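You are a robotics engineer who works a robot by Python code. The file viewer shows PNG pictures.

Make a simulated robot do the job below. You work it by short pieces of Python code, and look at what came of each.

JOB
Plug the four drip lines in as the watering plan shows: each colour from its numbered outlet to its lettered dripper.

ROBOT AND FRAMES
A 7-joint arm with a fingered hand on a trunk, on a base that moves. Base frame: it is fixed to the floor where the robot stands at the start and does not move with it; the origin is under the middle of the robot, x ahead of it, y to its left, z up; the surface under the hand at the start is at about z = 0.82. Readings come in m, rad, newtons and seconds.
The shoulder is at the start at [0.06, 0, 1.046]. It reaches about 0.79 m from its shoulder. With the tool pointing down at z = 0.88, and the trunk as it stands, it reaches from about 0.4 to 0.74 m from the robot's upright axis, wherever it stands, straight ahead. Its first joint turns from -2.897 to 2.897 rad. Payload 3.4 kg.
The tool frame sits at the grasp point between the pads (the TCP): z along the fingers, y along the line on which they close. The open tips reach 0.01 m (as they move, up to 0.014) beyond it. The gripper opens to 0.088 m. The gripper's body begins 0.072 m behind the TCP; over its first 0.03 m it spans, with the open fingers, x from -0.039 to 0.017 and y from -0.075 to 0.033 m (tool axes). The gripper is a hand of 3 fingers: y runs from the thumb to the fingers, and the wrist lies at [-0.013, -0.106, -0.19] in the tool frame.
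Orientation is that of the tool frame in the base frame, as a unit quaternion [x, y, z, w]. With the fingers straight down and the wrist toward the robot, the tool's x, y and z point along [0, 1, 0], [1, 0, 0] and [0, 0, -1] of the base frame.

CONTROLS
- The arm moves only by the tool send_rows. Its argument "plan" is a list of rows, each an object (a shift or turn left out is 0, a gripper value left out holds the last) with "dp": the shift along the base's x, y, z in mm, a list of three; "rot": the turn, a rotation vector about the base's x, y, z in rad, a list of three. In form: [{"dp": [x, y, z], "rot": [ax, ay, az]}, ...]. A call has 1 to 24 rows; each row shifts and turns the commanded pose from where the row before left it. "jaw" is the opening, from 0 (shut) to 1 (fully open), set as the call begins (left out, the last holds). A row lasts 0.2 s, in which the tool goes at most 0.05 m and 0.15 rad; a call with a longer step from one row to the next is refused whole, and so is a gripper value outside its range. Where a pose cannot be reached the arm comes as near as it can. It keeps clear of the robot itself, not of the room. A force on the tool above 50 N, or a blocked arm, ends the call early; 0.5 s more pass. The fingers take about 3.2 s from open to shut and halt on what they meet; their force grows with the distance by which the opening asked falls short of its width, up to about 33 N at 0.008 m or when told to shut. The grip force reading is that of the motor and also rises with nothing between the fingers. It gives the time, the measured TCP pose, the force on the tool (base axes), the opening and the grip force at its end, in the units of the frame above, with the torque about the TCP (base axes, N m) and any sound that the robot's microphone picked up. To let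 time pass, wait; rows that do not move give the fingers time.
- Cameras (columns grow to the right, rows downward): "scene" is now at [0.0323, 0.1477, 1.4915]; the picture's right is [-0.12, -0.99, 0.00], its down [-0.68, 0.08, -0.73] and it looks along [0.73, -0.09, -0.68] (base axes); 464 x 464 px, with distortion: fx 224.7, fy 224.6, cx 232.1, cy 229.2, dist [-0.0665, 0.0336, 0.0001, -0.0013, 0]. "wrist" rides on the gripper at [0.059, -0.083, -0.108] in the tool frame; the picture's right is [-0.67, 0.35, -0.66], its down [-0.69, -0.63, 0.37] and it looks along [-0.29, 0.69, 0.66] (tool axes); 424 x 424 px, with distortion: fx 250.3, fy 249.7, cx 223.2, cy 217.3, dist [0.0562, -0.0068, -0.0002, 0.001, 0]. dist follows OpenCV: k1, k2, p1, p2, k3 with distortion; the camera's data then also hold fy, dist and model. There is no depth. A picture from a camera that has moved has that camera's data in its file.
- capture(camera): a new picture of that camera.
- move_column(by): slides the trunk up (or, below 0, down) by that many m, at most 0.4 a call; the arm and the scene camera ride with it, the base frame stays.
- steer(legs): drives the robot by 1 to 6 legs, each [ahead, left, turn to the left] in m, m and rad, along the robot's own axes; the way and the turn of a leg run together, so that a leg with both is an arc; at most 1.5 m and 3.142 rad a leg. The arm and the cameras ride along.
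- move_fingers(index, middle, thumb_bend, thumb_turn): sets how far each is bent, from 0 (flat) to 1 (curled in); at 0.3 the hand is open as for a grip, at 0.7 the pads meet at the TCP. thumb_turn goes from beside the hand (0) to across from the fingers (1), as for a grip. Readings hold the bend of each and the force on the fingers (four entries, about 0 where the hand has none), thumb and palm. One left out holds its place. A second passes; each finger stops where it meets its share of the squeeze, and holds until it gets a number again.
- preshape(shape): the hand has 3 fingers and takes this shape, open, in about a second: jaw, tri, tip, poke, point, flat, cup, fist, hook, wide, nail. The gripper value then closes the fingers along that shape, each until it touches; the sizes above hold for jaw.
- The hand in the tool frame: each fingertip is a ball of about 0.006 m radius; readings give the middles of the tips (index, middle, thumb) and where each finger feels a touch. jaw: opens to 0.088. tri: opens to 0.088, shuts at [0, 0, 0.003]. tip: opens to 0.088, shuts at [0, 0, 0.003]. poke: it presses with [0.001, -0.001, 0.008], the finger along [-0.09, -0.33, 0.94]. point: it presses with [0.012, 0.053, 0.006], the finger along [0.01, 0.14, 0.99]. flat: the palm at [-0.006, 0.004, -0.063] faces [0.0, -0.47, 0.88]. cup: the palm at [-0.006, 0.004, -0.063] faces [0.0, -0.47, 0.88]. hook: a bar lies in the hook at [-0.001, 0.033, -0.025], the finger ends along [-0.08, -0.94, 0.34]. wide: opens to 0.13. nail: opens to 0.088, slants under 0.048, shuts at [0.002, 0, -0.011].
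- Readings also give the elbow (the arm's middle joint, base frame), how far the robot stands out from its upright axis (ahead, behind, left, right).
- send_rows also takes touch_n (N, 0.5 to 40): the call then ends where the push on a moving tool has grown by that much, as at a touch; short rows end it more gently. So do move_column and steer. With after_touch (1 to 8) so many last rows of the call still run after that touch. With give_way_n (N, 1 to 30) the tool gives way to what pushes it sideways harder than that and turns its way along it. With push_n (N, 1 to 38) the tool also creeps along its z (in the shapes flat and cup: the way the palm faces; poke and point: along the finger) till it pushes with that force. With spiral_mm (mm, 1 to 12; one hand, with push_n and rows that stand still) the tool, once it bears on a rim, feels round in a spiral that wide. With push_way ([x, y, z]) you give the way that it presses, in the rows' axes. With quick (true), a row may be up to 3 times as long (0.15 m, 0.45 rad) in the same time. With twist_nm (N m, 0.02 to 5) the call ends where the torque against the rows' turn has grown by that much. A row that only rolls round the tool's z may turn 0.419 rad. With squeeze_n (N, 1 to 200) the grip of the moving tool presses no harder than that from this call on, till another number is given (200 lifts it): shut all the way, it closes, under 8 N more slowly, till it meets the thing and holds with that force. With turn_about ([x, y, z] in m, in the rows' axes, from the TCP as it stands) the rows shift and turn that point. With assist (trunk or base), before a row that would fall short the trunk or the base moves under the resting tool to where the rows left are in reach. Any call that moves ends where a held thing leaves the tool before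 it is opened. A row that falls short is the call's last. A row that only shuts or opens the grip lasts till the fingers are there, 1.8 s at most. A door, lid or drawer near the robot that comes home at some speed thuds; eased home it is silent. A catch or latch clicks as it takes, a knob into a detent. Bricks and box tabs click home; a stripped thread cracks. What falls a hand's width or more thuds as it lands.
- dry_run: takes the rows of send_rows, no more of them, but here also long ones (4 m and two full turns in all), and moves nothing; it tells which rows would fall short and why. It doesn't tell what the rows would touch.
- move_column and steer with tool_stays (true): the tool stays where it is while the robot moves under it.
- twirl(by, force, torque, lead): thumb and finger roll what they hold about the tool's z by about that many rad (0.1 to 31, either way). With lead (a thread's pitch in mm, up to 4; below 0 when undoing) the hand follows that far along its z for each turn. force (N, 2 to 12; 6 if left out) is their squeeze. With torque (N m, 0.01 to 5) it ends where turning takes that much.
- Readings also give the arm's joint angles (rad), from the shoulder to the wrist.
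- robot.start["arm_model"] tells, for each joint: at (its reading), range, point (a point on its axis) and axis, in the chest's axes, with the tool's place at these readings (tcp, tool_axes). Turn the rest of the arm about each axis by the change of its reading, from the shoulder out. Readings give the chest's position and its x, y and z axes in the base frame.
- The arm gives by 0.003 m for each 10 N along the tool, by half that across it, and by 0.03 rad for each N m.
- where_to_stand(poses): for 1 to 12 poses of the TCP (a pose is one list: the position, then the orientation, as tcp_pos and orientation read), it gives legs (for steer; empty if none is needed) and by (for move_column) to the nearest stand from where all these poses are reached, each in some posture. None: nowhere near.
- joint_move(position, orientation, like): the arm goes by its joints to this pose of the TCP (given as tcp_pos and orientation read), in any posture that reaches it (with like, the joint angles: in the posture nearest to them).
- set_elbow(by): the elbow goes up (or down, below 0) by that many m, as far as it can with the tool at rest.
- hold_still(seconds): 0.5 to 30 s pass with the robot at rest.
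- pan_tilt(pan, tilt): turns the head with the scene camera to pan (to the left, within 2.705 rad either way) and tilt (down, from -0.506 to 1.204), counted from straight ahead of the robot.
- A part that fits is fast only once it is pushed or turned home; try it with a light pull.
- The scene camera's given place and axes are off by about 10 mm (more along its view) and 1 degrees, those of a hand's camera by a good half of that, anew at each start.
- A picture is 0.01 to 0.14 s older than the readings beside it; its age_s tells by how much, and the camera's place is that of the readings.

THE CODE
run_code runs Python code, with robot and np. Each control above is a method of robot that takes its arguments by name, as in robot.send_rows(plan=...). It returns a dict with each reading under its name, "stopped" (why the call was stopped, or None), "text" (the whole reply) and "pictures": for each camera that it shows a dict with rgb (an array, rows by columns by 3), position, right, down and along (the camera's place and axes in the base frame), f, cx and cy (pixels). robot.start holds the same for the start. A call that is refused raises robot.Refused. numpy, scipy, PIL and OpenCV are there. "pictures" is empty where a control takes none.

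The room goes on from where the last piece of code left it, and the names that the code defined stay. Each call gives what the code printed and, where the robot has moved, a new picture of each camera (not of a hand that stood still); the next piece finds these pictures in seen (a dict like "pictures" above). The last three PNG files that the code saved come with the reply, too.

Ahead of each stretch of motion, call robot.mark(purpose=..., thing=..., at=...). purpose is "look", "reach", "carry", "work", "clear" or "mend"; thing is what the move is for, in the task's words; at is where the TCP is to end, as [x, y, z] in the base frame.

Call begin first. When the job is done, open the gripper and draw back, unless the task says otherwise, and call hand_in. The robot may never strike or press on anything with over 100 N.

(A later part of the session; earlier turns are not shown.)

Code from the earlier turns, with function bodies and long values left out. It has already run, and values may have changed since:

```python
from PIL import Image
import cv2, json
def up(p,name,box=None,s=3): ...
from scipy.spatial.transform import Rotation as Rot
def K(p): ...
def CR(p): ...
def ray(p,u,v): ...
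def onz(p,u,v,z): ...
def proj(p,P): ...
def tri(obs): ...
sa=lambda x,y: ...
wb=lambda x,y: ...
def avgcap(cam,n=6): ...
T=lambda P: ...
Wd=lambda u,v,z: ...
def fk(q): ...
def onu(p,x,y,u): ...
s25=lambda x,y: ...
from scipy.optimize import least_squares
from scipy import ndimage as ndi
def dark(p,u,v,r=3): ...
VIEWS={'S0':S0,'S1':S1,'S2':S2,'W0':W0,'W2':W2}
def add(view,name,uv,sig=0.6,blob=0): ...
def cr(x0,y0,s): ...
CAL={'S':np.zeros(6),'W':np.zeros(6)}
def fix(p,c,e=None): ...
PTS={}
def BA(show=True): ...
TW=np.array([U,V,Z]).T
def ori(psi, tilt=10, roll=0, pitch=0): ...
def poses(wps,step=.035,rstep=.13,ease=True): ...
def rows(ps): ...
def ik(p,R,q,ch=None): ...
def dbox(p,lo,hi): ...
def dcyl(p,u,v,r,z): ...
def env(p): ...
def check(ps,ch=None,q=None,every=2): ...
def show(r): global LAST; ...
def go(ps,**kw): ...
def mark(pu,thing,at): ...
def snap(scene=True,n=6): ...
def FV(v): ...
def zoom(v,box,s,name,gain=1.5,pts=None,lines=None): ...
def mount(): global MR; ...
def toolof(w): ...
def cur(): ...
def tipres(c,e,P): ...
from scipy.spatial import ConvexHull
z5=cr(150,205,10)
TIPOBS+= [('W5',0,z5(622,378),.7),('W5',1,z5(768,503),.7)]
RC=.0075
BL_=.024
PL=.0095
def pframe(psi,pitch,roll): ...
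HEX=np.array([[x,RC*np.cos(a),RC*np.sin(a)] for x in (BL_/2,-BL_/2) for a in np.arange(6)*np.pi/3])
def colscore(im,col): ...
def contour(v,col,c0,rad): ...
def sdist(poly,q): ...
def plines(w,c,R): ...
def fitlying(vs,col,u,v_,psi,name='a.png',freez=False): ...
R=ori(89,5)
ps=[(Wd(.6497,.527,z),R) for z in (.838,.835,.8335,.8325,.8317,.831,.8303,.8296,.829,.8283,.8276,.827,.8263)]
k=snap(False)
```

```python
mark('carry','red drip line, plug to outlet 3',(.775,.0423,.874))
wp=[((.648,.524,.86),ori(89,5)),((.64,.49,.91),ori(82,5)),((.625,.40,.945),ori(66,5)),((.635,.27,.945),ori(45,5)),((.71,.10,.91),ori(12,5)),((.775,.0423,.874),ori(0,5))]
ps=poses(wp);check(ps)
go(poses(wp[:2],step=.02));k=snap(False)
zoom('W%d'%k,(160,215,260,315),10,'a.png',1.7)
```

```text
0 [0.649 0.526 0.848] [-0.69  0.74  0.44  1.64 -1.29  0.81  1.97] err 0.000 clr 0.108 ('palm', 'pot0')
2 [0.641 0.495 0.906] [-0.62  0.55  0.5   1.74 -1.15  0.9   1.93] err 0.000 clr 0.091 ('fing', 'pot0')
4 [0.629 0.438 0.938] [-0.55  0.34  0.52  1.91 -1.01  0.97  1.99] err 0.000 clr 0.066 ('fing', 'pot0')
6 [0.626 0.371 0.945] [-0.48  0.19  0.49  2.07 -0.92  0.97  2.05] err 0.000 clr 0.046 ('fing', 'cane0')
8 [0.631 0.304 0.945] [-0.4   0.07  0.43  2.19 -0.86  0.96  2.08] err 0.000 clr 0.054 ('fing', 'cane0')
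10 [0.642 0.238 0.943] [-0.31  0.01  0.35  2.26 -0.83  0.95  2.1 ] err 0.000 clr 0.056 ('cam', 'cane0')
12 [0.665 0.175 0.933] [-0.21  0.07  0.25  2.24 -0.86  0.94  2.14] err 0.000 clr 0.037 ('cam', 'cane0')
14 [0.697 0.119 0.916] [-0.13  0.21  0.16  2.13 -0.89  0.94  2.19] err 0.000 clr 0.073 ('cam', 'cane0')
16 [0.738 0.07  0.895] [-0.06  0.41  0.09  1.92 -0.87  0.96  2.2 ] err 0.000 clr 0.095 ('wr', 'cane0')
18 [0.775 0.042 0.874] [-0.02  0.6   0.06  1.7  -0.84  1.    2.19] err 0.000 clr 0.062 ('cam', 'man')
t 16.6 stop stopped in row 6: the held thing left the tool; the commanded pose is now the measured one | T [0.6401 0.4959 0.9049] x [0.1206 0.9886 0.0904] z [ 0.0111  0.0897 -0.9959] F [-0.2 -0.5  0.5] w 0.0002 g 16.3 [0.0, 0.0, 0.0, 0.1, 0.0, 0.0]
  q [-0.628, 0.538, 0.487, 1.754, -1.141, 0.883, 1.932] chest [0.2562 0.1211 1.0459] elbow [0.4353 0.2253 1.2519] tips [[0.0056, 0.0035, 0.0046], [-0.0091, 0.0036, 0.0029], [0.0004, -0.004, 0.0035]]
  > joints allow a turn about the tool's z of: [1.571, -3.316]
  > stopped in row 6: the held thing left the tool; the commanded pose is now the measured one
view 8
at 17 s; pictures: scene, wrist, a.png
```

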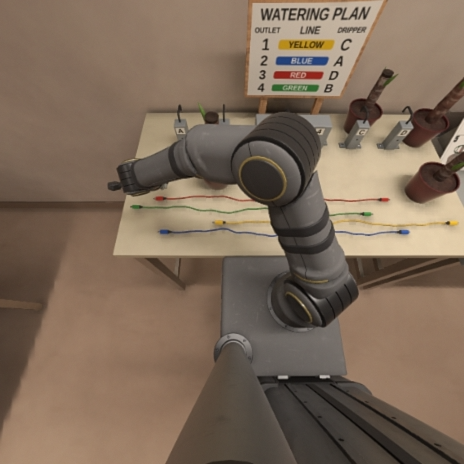

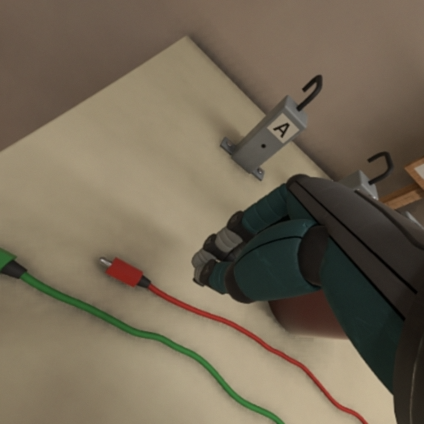

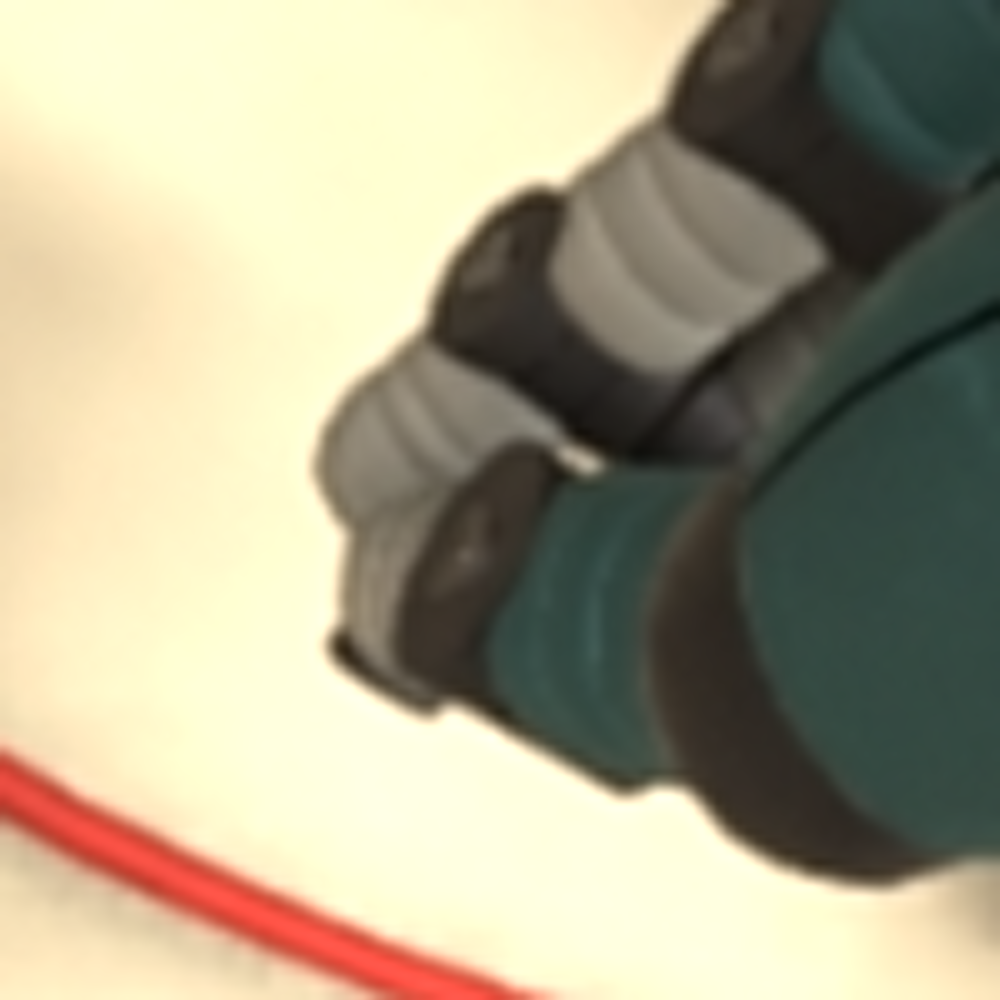

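```python
def colscore(im,col):
    R,G,B=np.moveaxis(im,2,0);L=ndi.gaussian_filter(im.mean(2),.5)+10
    return {'red':R-1.15*G,'green':G-.92*R,'blue':B-.72*R,'yellow':.72*R-B}[col]/L**.6
x=fitlying(['W8'],'red',.65,.527,88)
mark('mend','red drip line, left plug',(x[0],x[1],.825))
show(robot.preshape(shape='nail'))
go(poses([((x[0],x[1]-.002,.845),ori(x[3],0))],step=.015),jaw=0.30);k=snap(False);print(T(cur()[0]),TW.T@cur()[1])
zoom('W%d'%k,(130,170,310,350),6,'b.png',1.7)
```

```text
['W8'] [ 0.6456  0.5254  0.827  89.5732] inl 0.74
t 17.6 stop None | T [0.6398 0.4959 0.9052] x [0.1192 0.9887 0.0905] z [ 0.0111  0.0898 -0.9959] F [ 0.8  1.  -0.3] w 0.079 g 0.0 [0.0, 0.0, 0.0, 0.0, 0.0, 0.0]
  q [-0.628, 0.538, 0.487, 1.754, -1.14, 0.885, 1.932] chest [0.2562 0.121  1.0459] elbow [0.4378 0.2255 1.2553] tips [[0.0026, 0.0471, 0.0034], [-0.0072, -0.004, -0.0383], [0.0, -0.0459, 0.0026]]
t 19.5 stop None | T [0.6443 0.5251 0.8433] x [ 0.0082  1.     -0.0013] z [-0.0015 -0.0013 -1.    ] F [ 0.3  0.1 -0.4] w 0.0272 g 0.0 [0.0, 0.1, 0.1, 0.0, 0.0, 0.0]
  q [-0.721, 0.77, 0.435, 1.59, -1.241, 0.885, 1.874] chest [0.2562 0.1211 1.0459] elbow [0.4591 0.2659 1.2111] tips [[0.0018, 0.0193, -0.0109], [-0.0069, -0.003, -0.0401], [0.0009, -0.0198, -0.0117]]
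  > joints allow a turn about the tool's z of: [1.222, -2.618]
view 9
[0.6466 0.5236 0.8428] [[ 0.0072  1.     -0.0015]
 [ 1.     -0.0072  0.0011]
 [ 0.0011 -0.0015 -1.    ]]
at 20 s; pictures: scene, wrist, a.png, b.png
```

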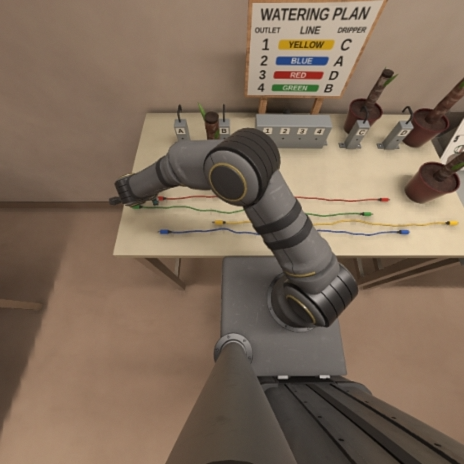

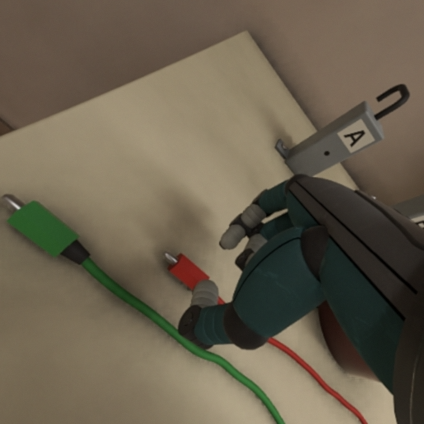

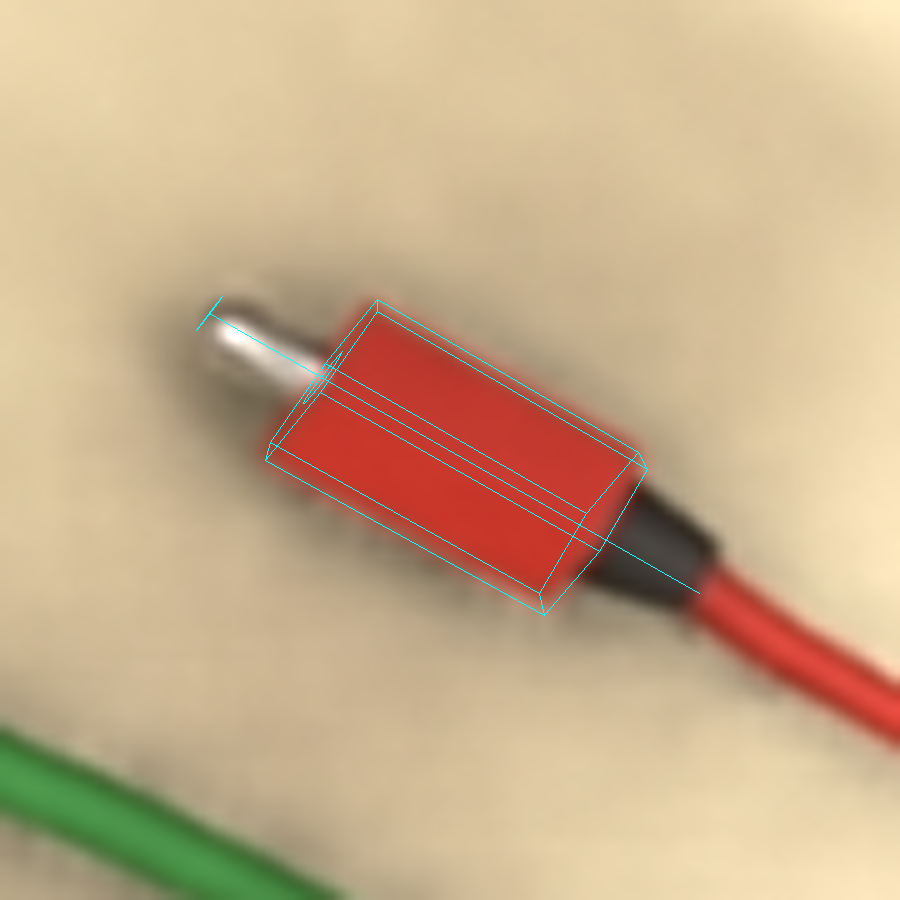

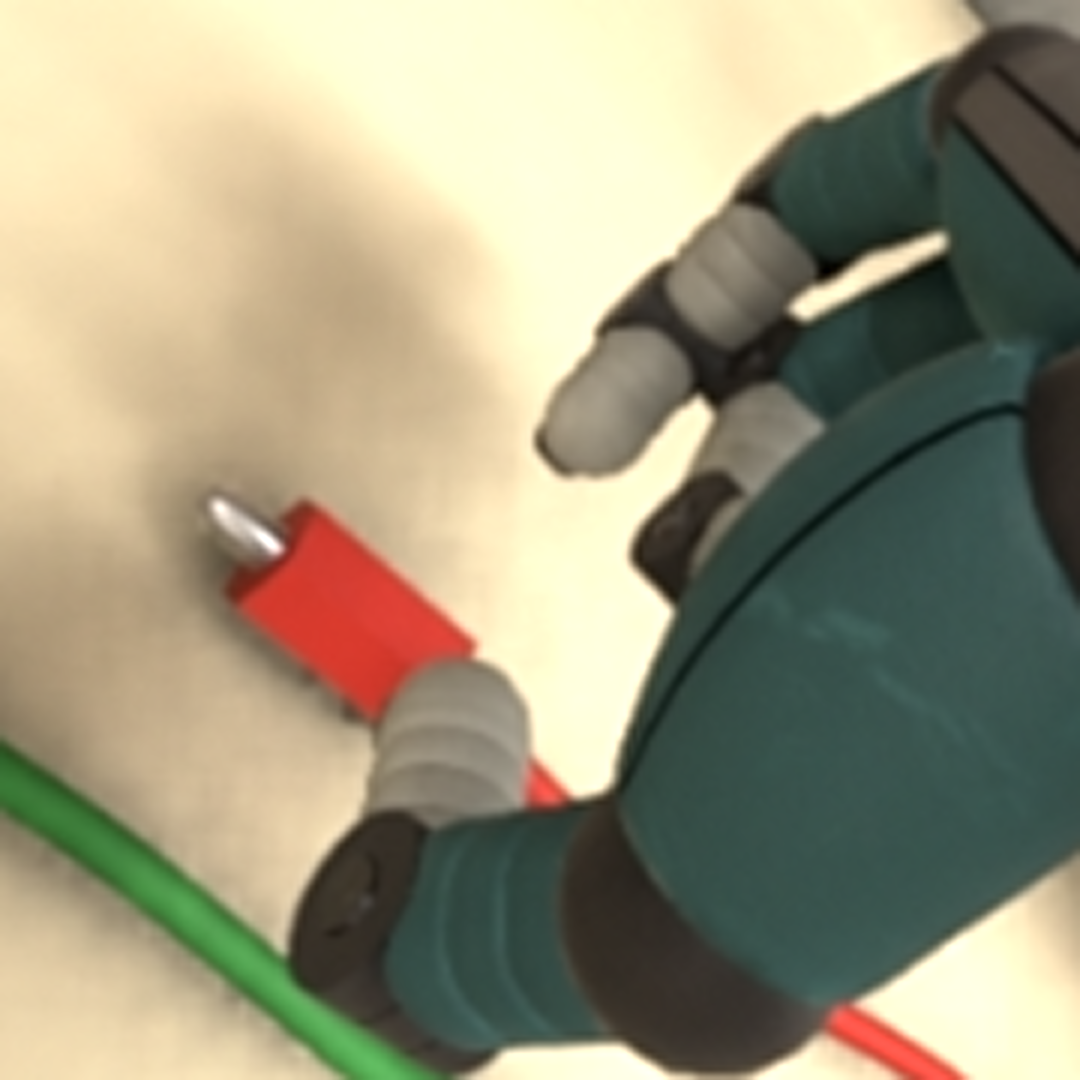

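```python
x=fitlying(['W9'],'red',.646,.525,89,None)
x=(x+np.array([0.6456,0.5254,0.827,89.57]))/2
ZR={'dp':[0,0,0]}
go(poses([((x[0],x[1]-.0015,.819),ori(x[3],0))],step=.012))
show(robot.send_rows(plan=[ZR]*4,push_n=3));k=snap(False);print(T(cur()[0]))
zoom('W%d'%k,(160,200,290,340),7,'a.png',1.7)
```

```text
['W9'] [ 0.6457  0.5254  0.827  90.2051] inl 0.61
t 20.6 stop None | T [0.6436 0.5243 0.821 ] x [-0.0003  1.      0.0002] z [-0.0028  0.0002 -1.    ] F [-0.6  0.7 -0.8] w 0.0267 g 0.0 [0.1, 0.0, 0.1, 0.1, 0.0, 0.1]
  q [-0.742, 0.817, 0.405, 1.59, -1.285, 0.853, 1.925] chest [0.2562 0.1212 1.0459] elbow [0.4634 0.2703 1.2004] tips [[0.0018, 0.0193, -0.0109], [-0.0069, -0.003, -0.0401], [0.0009, -0.0198, -0.0117]]
  > joints allow a turn about the tool's z of: [1.222, -0.873]
t 22.1 stop None | T [0.6448 0.5247 0.8156] x [-0.0003  1.      0.0002] z [-0.0028  0.0002 -1.    ] F [-0.  -0.8  0.1] w 0.0267 g 0.1 [0.1, 0.0, 0.1, 0.1, 0.2, 0.0]
  q [-0.747, 0.829, 0.398, 1.585, -1.292, 0.846, 1.934] chest [0.2562 0.1211 1.0459] elbow [0.4648 0.2763 1.1975] tips [[0.0018, 0.0193, -0.0109], [-0.0069, -0.003, -0.0401], [0.0009, -0.0198, -0.0117]]
  > mean force: [0.16, -0.13, -0.07]
  > joints allow a turn about the tool's z of: [1.222, -0.873]
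view 10
[0.645  0.5229 0.8158]
at 22 s; pictures: scene, wrist, a.png
```

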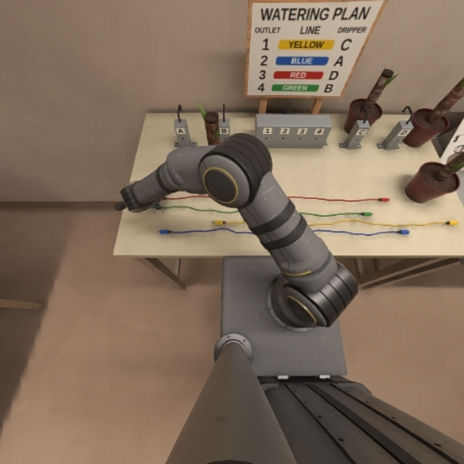

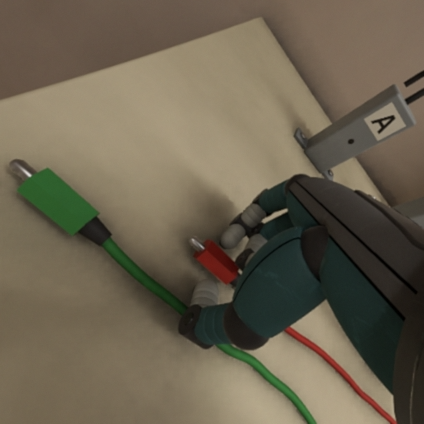

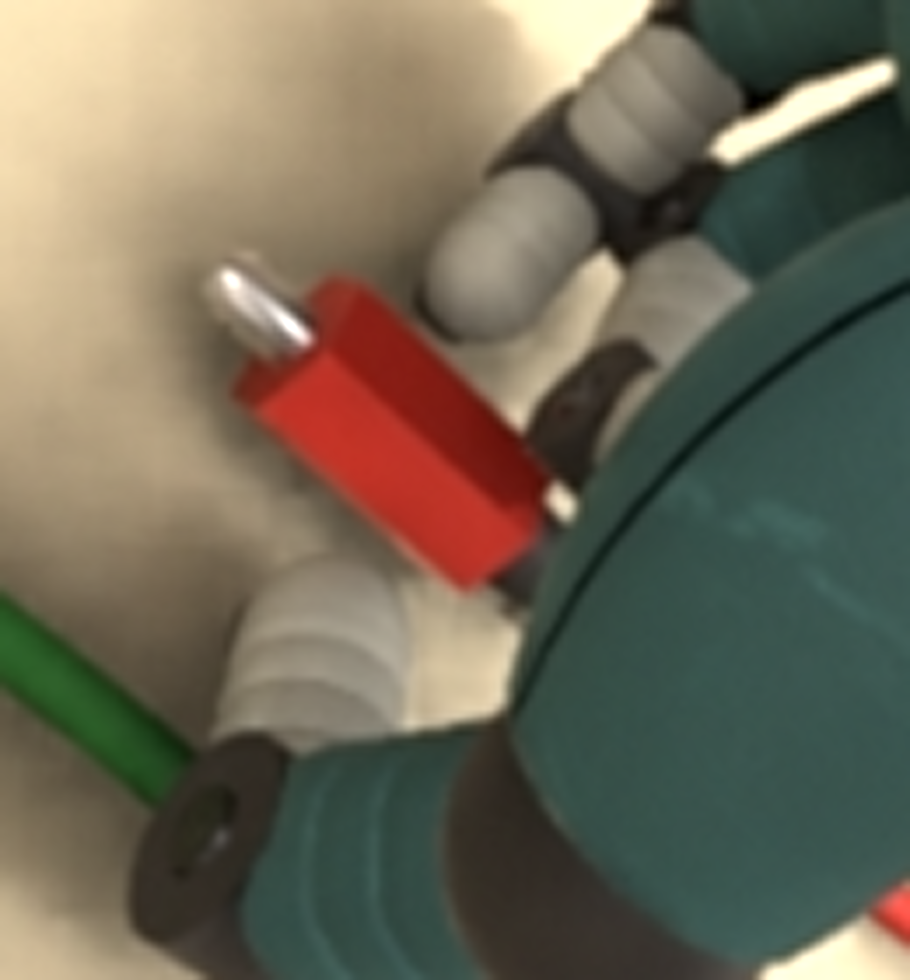

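```python
r=show(robot.send_rows(plan=[ZR]*4,push_n=3));print(T(cur()[0]))
r=show(robot.send_rows(plan=[ZR]*3,push_n=3,jaw=0,squeeze_n=5))
k=snap(False);print(T(cur()[0]))
zoom('W%d'%k,(160,200,290,340),7,'a.png',1.7)
```

```text
t 23.0 stop None | T [0.6439 0.5257 0.816 ] x [-0.0016  1.      0.0015] z [-0.0013  0.0015 -1.    ] F [ 0.1 -0.5  4.5] w 0.0273 g 0.0 [2.0, 0.0, 0.1, 0.0, 0.0, 0.0]
  q [-0.749, 0.833, 0.396, 1.585, -1.295, 0.845, 1.939] chest [0.2561 0.1209 1.046 ] elbow [0.4637 0.2788 1.1974] tips [[0.0018, 0.0193, -0.0109], [-0.0069, -0.003, -0.0401], [0.0009, -0.0198, -0.0117]]
  > mean force: [0.18, -0.31, 1.47]
  > touch: [[0.0032, 0.0171, -0.0049], -, -]
  > joints allow a turn about the tool's z of: [1.222, -0.873]
[0.6465 0.5234 0.8142]
t 25.0 stop None | T [0.6436 0.5258 0.8158] x [-0.0016  1.      0.0002] z [-0.0028  0.0002 -1.    ] F [-1.7 -0.3  1.5] w 0.0098 g 4.7 [4.5, 0.1, 0.1, 0.1, 4.6, 0.0]
  q [-0.749, 0.833, 0.396, 1.587, -1.293, 0.845, 1.937] chest [0.256  0.1212 1.0459] elbow [0.4637 0.2788 1.1974] tips [[0.0031, 0.0089, -0.0107], [-0.0067, -0.0026, -0.046], [0.002, -0.0142, -0.0122]]
  > mean force: [-0.81, -0.4, 2.01]
  > touch: [[0.0024, 0.0056, -0.012], -, [0.0021, -0.0099, -0.0115]]
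  > joints allow a turn about the tool's z of: [1.222, -0.873]
view 11
[0.6462 0.5235 0.8139]
at 25 s; pictures: scene, wrist, a.png
```

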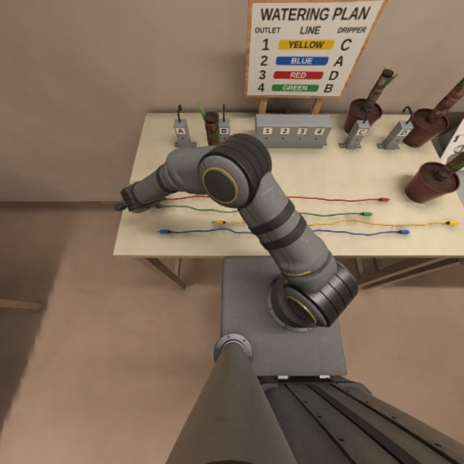

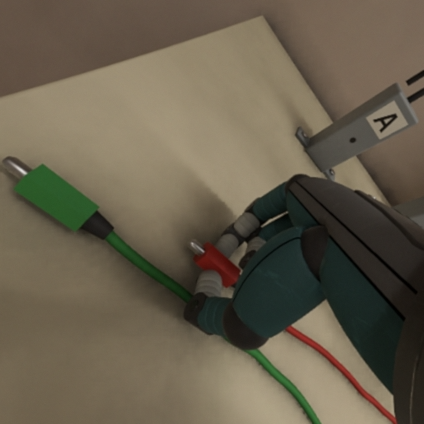

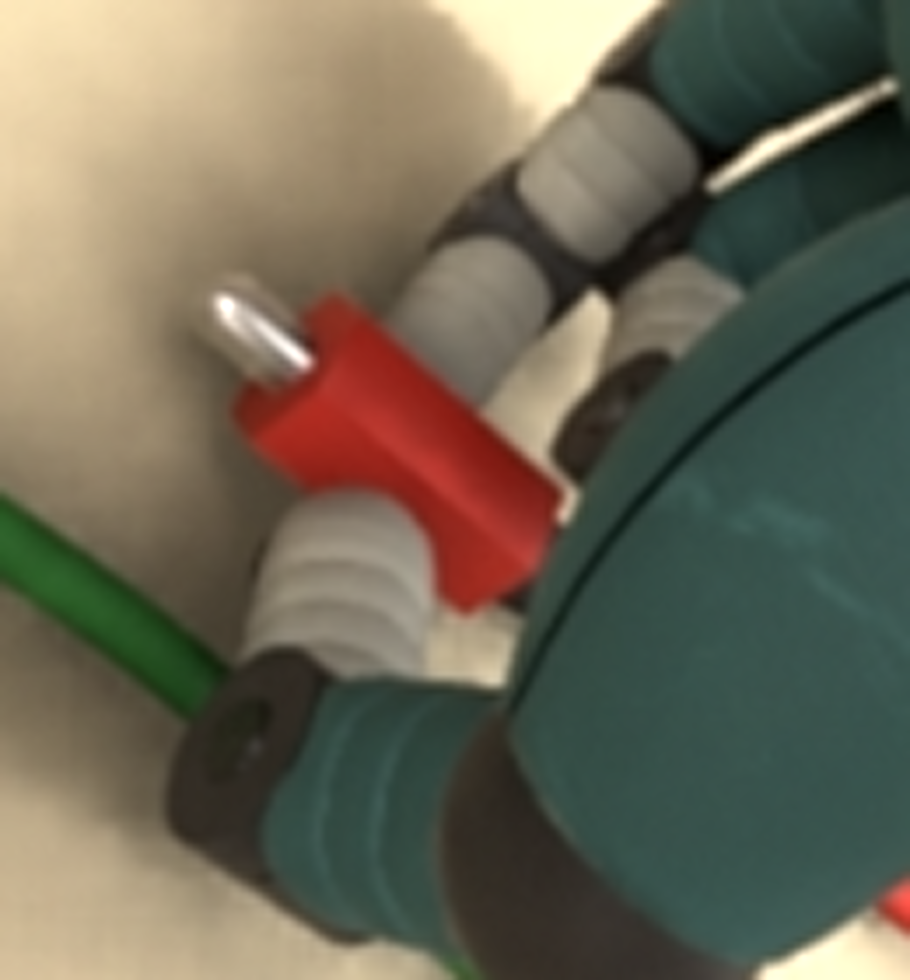

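```python
mark('carry','red drip line, plug to outlet 3',(.775,.0423,.86))
r=show(robot.send_rows(plan=[ZR,ZR]+[{'dp':[0,0,8]}]*4,jaw=0,squeeze_n=14))
k=snap(False);print(T(cur()[0]))
zoom('W%d'%k,(160,200,290,340),7,'a.png',1.7)
```

```text
t 26.7 stop None | T [0.6423 0.5238 0.846 ] x [-0.0016  1.      0.0002] z [-0.0028  0.0002 -1.    ] F [ 1.2  0.  -0.8] w 0.0068 g 13.6 [11.5, 0.0, 0.1, 0.1, 11.4, 0.0]
  q [-0.728, 0.759, 0.426, 1.597, -1.234, 0.878, 1.869] chest [0.2562 0.1211 1.0459] elbow [0.4599 0.2657 1.2133] tips [[0.0038, 0.0074, -0.0116], [-0.0063, -0.0018, -0.0491], [0.0019, -0.0127, -0.0109]]
  > touch: [[0.0033, 0.0038, -0.0109], -, [0.0017, -0.0101, -0.01]]
  > joints allow a turn about the tool's z of: [1.222, -2.793]
view 12
[0.6448 0.5237 0.845 ]
at 27 s; pictures: scene, wrist, a.png
```

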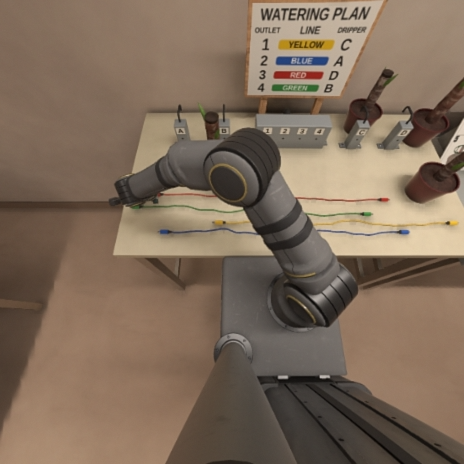

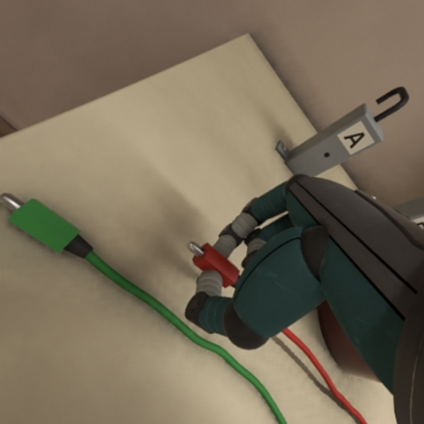

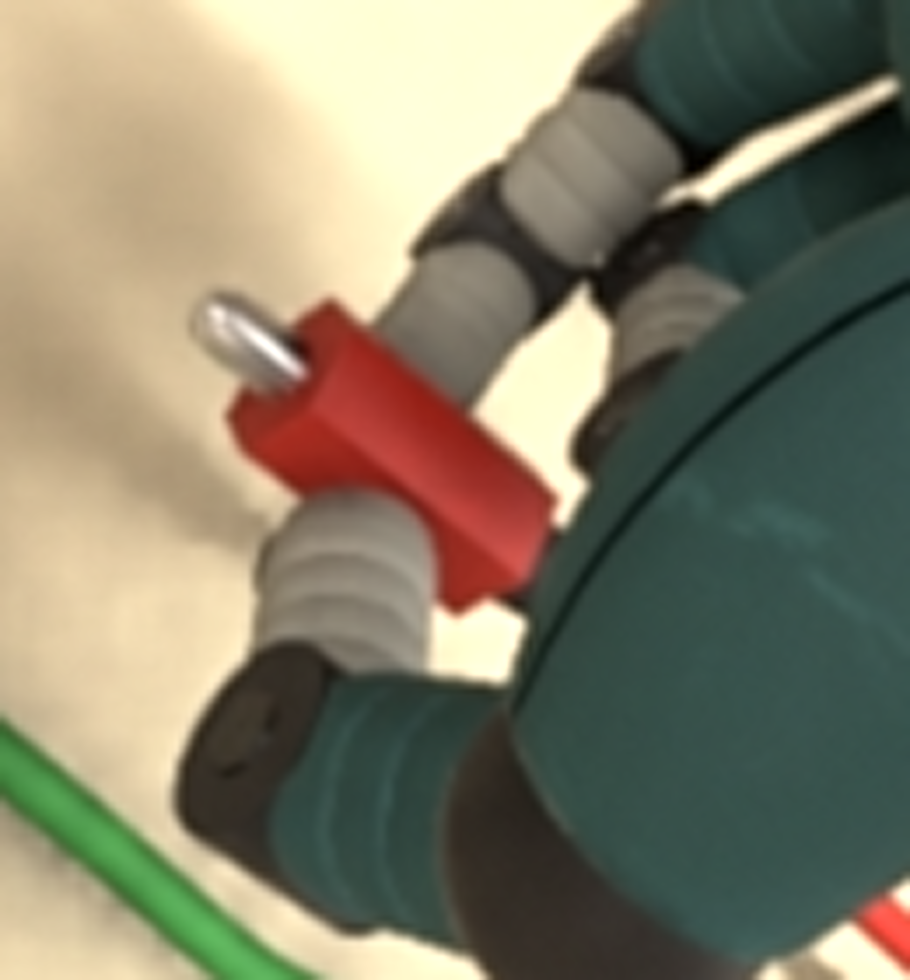

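```python
FLIP=np.diag([1.,-1,-1])
PR=.00235
def inhand(x): return np.array(x[:3]),FLIP@Rot.from_euler('ZYX',[x[3],-x[4],x[5]],degrees=True).as_matrix()
def edges_of(w,c,R,occ):
    cam=R.T@(w['position']-c);fn=[np.array([0,np.cos(a),np.sin(a)]) for a in (np.arange(6)+.5)*np.pi/3]
    vis=[(cam-n*RC*.866)@n/np.linalg.norm(cam) for n in fn];fv=cam[0]>BL_/2;bv=cam[0]<-BL_/2;E=[]
    for i in range(6):
        j=(i+1)%6
        a,b=vis[i],vis[i-1]
        if (a>0)!=(b>0) or min(a,b)>.25:E.append((HEX[i],HEX[i+6],14,0))
        if (vis[i]>0)!=fv or (vis[i]>.25 and cam[0]>.03):E.append((HEX[i],HEX[j],7,0))
        if (vis[i]>0)!=bv or (vis[i]>.25 and cam[0]<-.03):E.append((HEX[i+6],HEX[j+6],7,0))
    s=np.cross([1,0,0],cam);s/=np.linalg.norm(s)
    for g in(1,-1):E.append((np.r_[BL_/2+.0005,0,0]+g*s*PR,np.r_[BL_/2+.006,0,0]+g*s*PR,5,1))
    A=[];D=[];pin=proj(w,[c+R[:,0]*(BL_/2+t) for t in np.linspace(0,PL,12)]);sc=250/np.linalg.norm(cam)
    for a,b,n,ispin in E:
        for t in np.linspace(.15,.85,n) if n<10 else np.linspace(.06,.94,n):
            P=a+(b-a)*t;q=proj(w,c+R@P)[0]
            if occ(q):continue
            if not ispin and fv and np.linalg.norm(pin-q,axis=1).min()<PR*sc+1.5:continue
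            A.append(P);D.append((b-a)/np.linalg.norm(b-a))
    return np.array(A),np.array(D)
def search(im,w,c,R,A,D,rng):
    q=proj(w,c+A@R.T);t=proj(w,c+(A+D*.001)@R.T)-q;t/=np.linalg.norm(t,axis=1)[:,None];n=np.c_[-t[:,1],t[:,0]]
    ss=np.arange(-rng-.5,rng+.51,.1);pp=q[:,None]+ss[None,:,None]*n[:,None]
    val=np.stack([ndi.map_coordinates(im[...,k],[pp[...,1],pp[...,0]],order=3,mode='nearest') for k in range(3)],-1)
    g=np.linalg.norm(val[:,10:]-val[:,:-10],axis=2);s2_=ss[5:-5];i=(g*np.exp(-.5*(s2_/(1.5*rng))**2)).argmax(1)
    gm=g[np.arange(len(i)),i];wt=np.clip(gm/12,0,1)*(i>0)*(i<len(s2_)-1)
    return q+n*s2_[i][:,None],n,wt,gm
def fithand(v,x0=None,name='a.png',tip=None,quiet=False):
    w=fix(VIEWS[v],CAL['W']);p,Rt=toolof(VIEWS[v]);tips=np.array(VIEWS[v]['r']['fingertips']);mid=(tips[0]+tips[2])/2+[0,.0002,0]
    tq=proj(w,p+Rt@tips[2])[0];im=VIEWS[v]['rgbf'][180:330,140:290];w=dict(w);w['cx']-=140;w['cy']-=180;tq=tq-[140,180]
    occ=lambda q:np.hypot(*(q-tq))<17 or (abs(q[0]-tq[0])<16 and q[1]>tq[1]) or (q[0]+140-233)>(285-180-q[1])*.45
    def wp(x):
        c,R=inhand(x);return p+Rt@c,Rt@R
    best=None
    for xi in ([x0] if x0 is not None else [np.r_[mid+[dx,0,0],0,0,ro] for ro in(-30,-15,0,15) for dx in(-.0025,-.001,.001)]):
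        x=np.array(xi,float)
        for rng in(4,3,2,2,1.5):
            c,R=wp(x);A,D=edges_of(w,c,R,occ);e,n,wt,gm=search(im,w,c,R,A,D,rng)
            def res(x):
                c,R=wp(x);ch,Rh=inhand(x);m=Rh.T@(mid-ch);m=Rh@[0,m[1],m[2]]
                o=[((proj(w,c+A@R.T)-e)*n).sum(1)*wt/.5,[m[1]/.0002,m[2]/.001]]
                if tip is not None:o.append((proj(w,c+R[:,0]*(BL_/2+PL))[0]+[140,180]-tip)/.3)
                return np.concatenate(o)
            s=least_squares(res,x,x_scale=[.001]*3+[2]*3,loss='cauchy',f_scale=1.5);x=s.x
        score=(np.minimum(gm,25)*np.exp(-(s.fun[:len(A)]/np.maximum(wt,.01)*.5/.6)**2)*(wt>0)).sum()
        if best is None or score>best[0]:best=(score,x,s)
    score,x,s=best;c,R=wp(x);ch,Rh=inhand(x)
    if name:
        w=fix(VIEWS[v],CAL['W']);box=(175,225,255,305)
        Image.fromarray(np.hstack([zoom(v,box,8,None,1.7),zoom(v,box,8,None,1.7,lines=plines(w,c,R))])).save(name)
    if not quiet:print(v,'inhand',x,'sd',np.sqrt(np.diag(np.linalg.pinv(s.jac.T@s.jac))),'score %.0f'%score,'tip',ch+Rh[:,0]*(BL_/2+PL),'mid',mid)
    return x
xh=fithand('W11',name='b.png');xh=fithand('W12')
```

```text
W11 inhand [ 0.0026 -0.0023 -0.0127  3.2756 -0.4834 -8.7415] sd [0.0002 0.0002 0.0003 0.4752 0.6702 0.5643] score 1051 tip [ 0.0241 -0.0035 -0.0125] mid [ 0.0026 -0.0025 -0.0115]
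W12 inhand [  0.0024  -0.0023  -0.0115   5.6376   1.1396 -12.1391] sd [0.0002 0.0002 0.0003 0.4988 0.6191 0.6568] score 1199 tip [ 0.0237 -0.0044 -0.0119] mid [ 0.0029 -0.0024 -0.0112]
at 27 s; pictures: b.png, a.png
```

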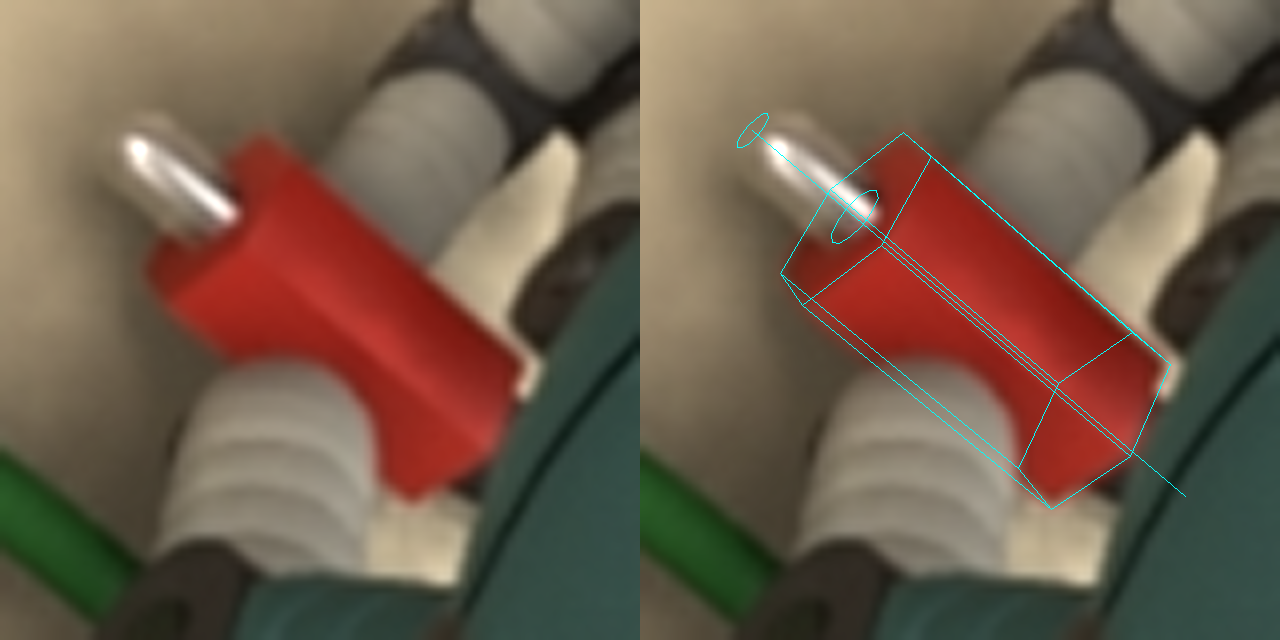

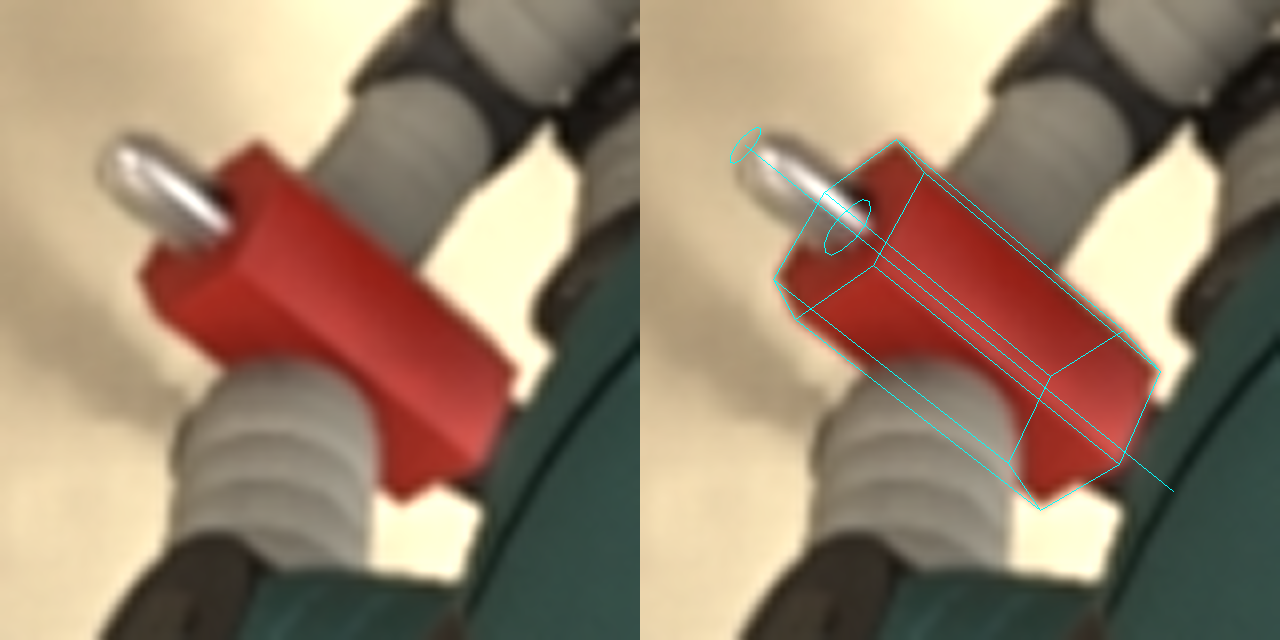

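```python
PL=.009;PR=.0025
def toolfor(xh,tipT,roll=0,psi=0,pitch=0):
    ch,Rh=inhand(xh);R=ori(psi,0,roll,pitch);a=R@Rh[:,0];d=R[:,0];ax=np.cross(a,d)
    R=Rot.from_rotvec(ax/np.linalg.norm(ax)*np.arctan2(np.linalg.norm(ax),a@d)).as_matrix()@R
    return tuple(T(Wd(*tipT)-R@(ch+Rh[:,0]*(BL_/2+PL)))),R
h=T(PTS['h3'])
wp=[((.638,.49,.895),ori(82,0)),((.622,.40,.93),ori(66,0)),((.63,.26,.93),ori(45,0)),((.70,.10,.90),ori(10,0)),toolfor(xh,h+[-.07,0,.002])]
ps=poses(wp,step=.028);check(ps)
```

```text
0 [0.644 0.518 0.857] [-0.72  0.73  0.43  1.61 -1.21  0.9   1.87] err 0.000 clr 0.111 ('palm', 'pot0')
2 [0.637 0.486 0.898] [-0.67  0.58  0.46  1.71 -1.1   0.99  1.89] err 0.000 clr 0.084 ('fing', 'pot0')
4 [0.626 0.439 0.922] [-0.62  0.42  0.47  1.85 -1.01  1.04  1.95] err 0.000 clr 0.059 ('fing', 'pot0')
6 [0.622 0.387 0.93 ] [-0.56  0.29  0.45  1.99 -0.93  1.04  2.01] err 0.000 clr 0.043 ('fing', 'pot0')
8 [0.624 0.334 0.93 ] [-0.49  0.19  0.42  2.11 -0.88  1.02  2.04] err 0.000 clr 0.038 ('fing', 'pot0')
10 [0.628 0.28  0.93 ] [-0.42  0.11  0.36  2.2  -0.85  1.    2.05] err 0.000 clr 0.051 ('fing', 'pot0')
12 [0.636 0.227 0.928] [-0.35  0.07  0.29  2.25 -0.83  1.    2.07] err 0.000 clr 0.053 ('cam', 'cane0')
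14 [0.654 0.178 0.921] [-0.27  0.11  0.21  2.22 -0.83  0.99  2.1 ] err 0.000 clr 0.034 ('cam', 'cane0')
16 [0.678 0.132 0.91 ] [-0.2   0.22  0.14  2.13 -0.84  1.    2.13] err 0.000 clr 0.057 ('cam', 'cane0')
18 [0.709 0.09  0.896] [-0.13  0.37  0.07  1.97 -0.81  1.03  2.15] err 0.000 clr 0.078 ('wr', 'cane0')
20 [0.747 0.058 0.876] [-0.08  0.56  0.03  1.74 -0.76  1.08  2.13] err 0.000 clr 0.071 ('cam', 'man')
22 [0.779 0.04  0.86 ] [-0.04  0.73  0.02  1.51 -0.72  1.15  2.11] err 0.000 clr 0.033 ('cam', 'man')
at 27 s; pictures: none, as the robot has not moved
```

```python
go(ps);k=snap();xh=fithand('W%d'%k)
w=FV('W%d'%k);zoom('W%d'%k,(0,0,424,424),3,'b.png',1.4,pts=proj(w,[PTS[h] for h in ['h1','h2','h3','h4']]));zoom('S%d'%k,(100,40,464,290),3,'c.png',1.1)
```

```text
t 32.6 stop None | T [0.7759 0.0399 0.8602] x [ 0.9952 -0.0955 -0.0201] z [-0.0203 -0.0018 -0.9998] F [ 0.3  0.3 -0.3] w 0.0065 g 14.0 [11.6, 0.0, 0.0, 0.1, 11.8, 0.0]
  q [-0.049, 0.728, 0.01, 1.517, -0.719, 1.15, 2.108] chest [0.2551 0.1203 1.0447] elbow [0.5156 0.1302 1.22  ] tips [[0.0038, 0.0074, -0.0116], [-0.0063, -0.0018, -0.0491], [0.0011, -0.012, -0.012]]
  > touch: [[0.0033, 0.0049, -0.0116], -, [0.0022, -0.0103, -0.0098]]
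  > joints allow a turn about the tool's z of: [1.396, -4.014]
view 13
W13 inhand [  0.002   -0.0021  -0.011    5.5349   1.703  -10.695 ] sd [0.0002 0.0002 0.0003 0.4352 0.5589 1.0023] score 1177 tip [ 0.0229 -0.0041 -0.0117] mid [ 0.0024 -0.0021 -0.0118]
at 34 s; pictures: scene, wrist, a.png, b.png, c.png
```

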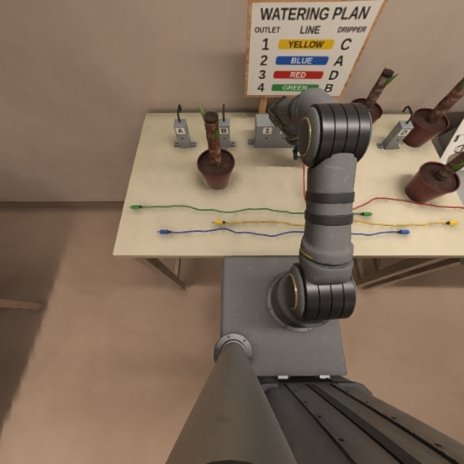

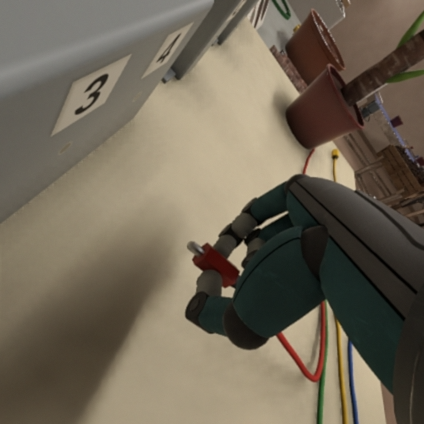

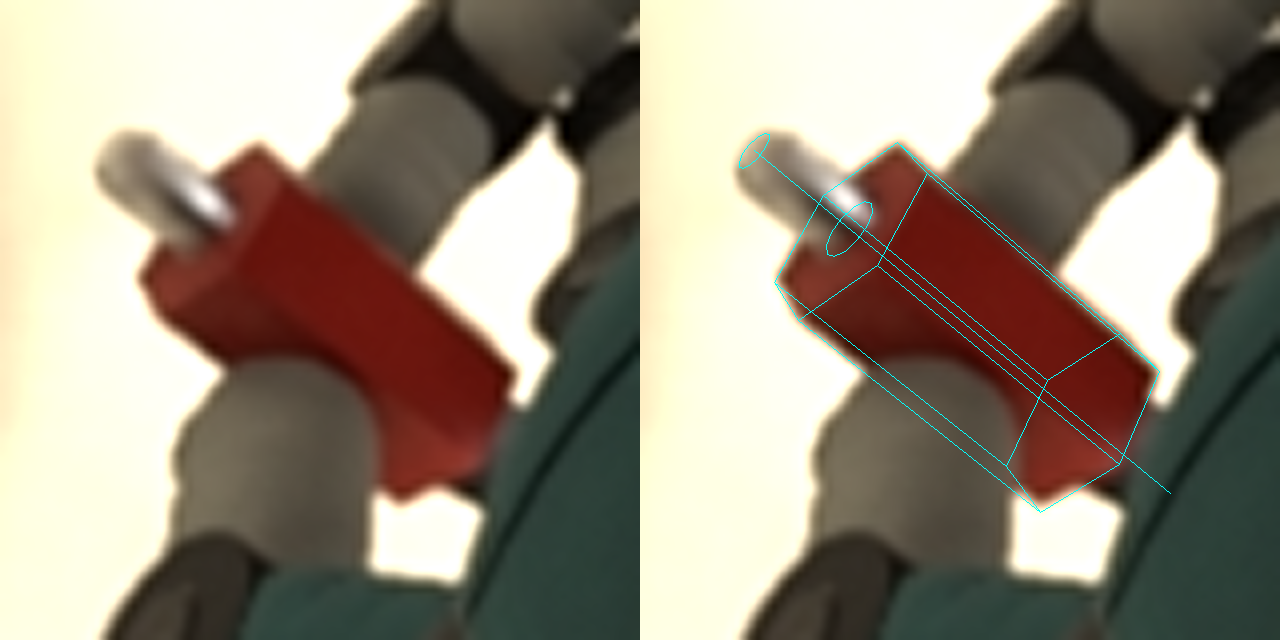

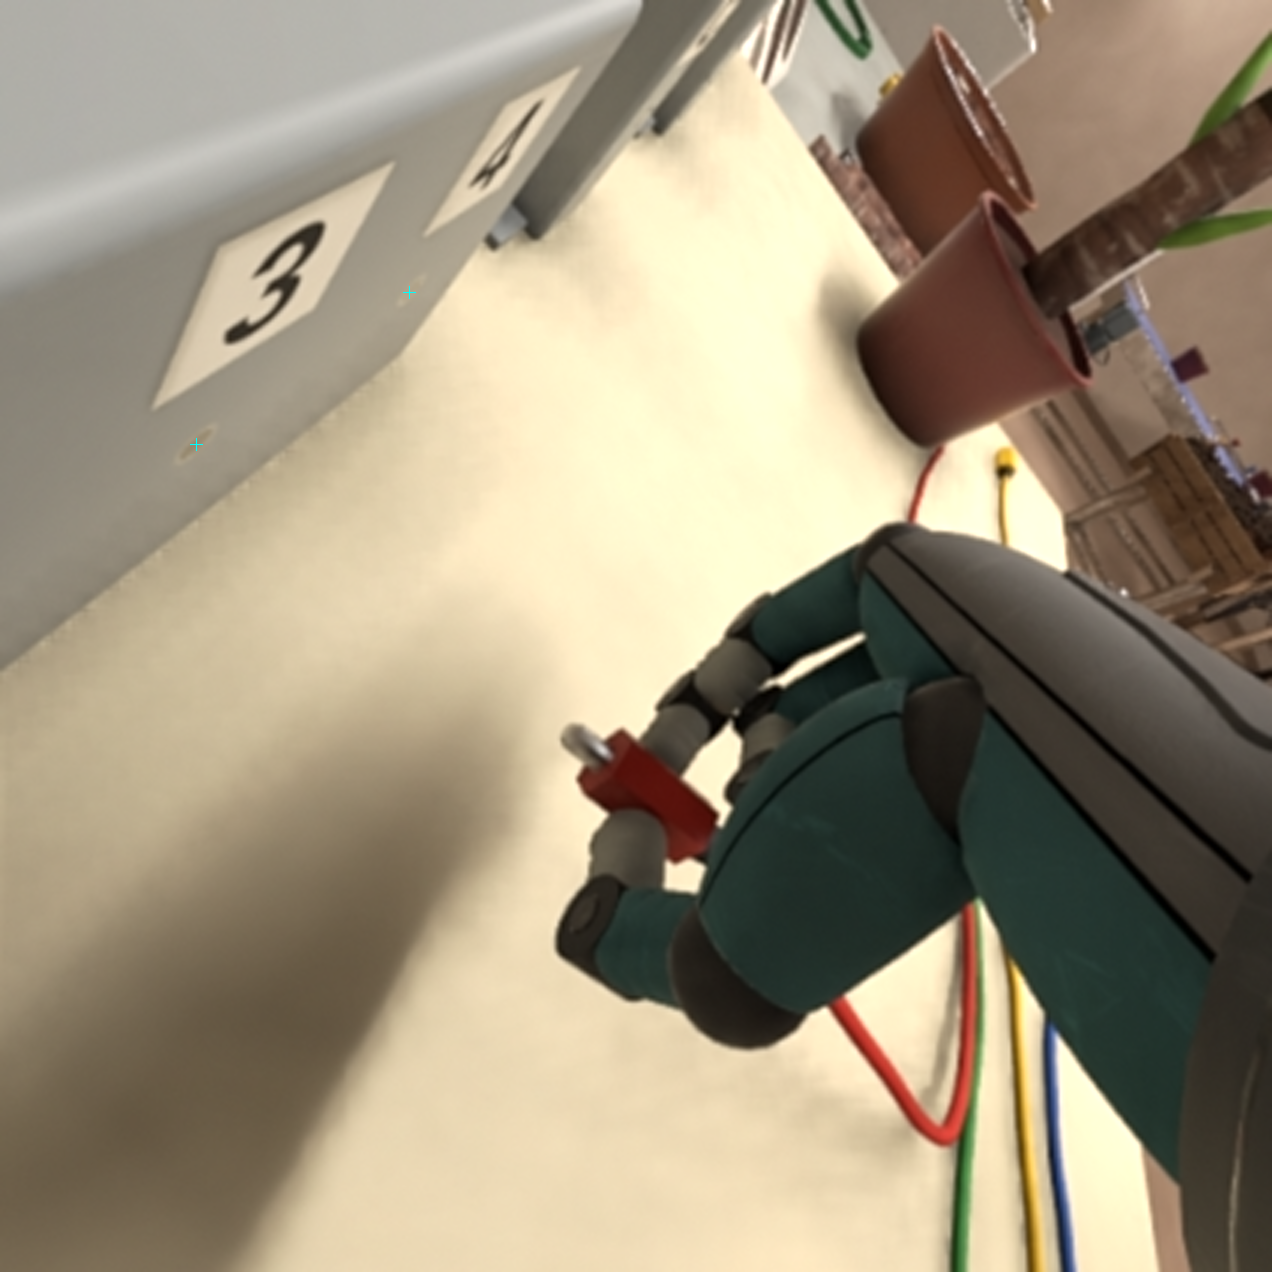

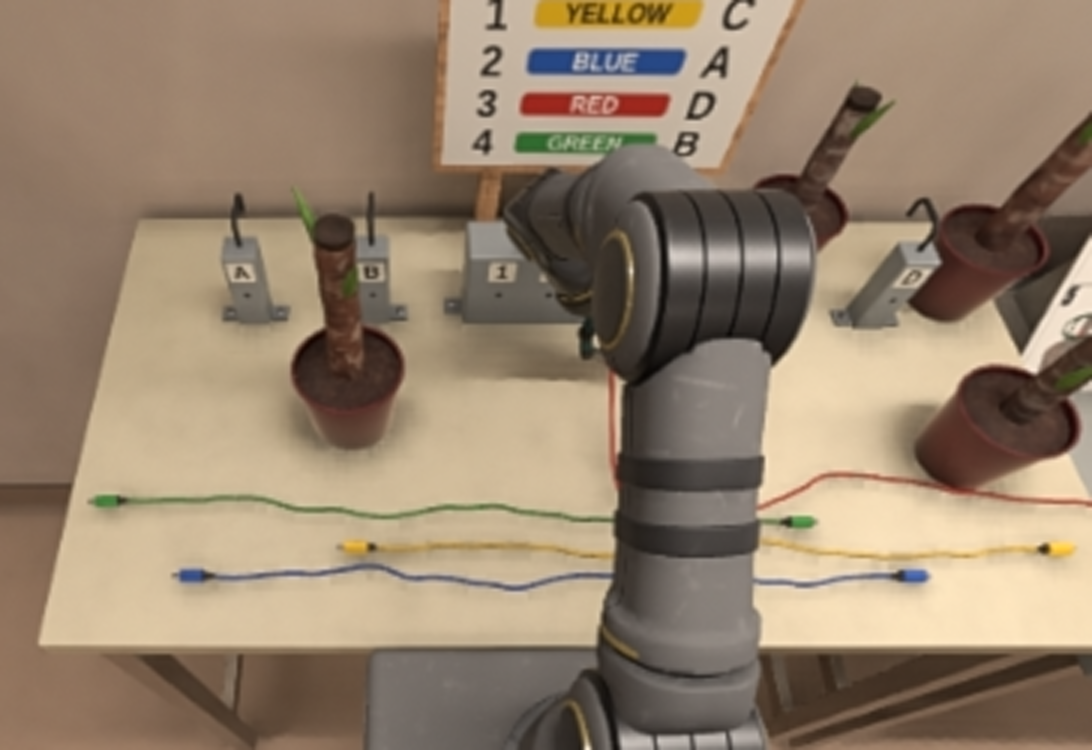

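```python
Image.fromarray(np.hstack([zoom('W13',(50,133,80,163),16,None,2,pts=proj(w,PTS['h3'])),zoom('W13',(121,82,151,112),16,None,2,pts=proj(w,PTS['h4']))])).save('a.png')
print(proj(w,[PTS['h3'],PTS['h4']]))
for a in [(0,670),(400,357)]: print(T(onz(w,*wb(*a),.8193)))
for v in ['W6','W8','W9','W10','W11','W12']: add(v,'A',proj(FV(v),PTS['A'])[0],blob=5)
```

```text
[[ 64.9781 147.5209]
 [136.1292  96.8946]]
[0.8736 0.0658 0.8193]
[ 0.8731 -0.0574  0.8193]
at 34 s; pictures: a.png
```

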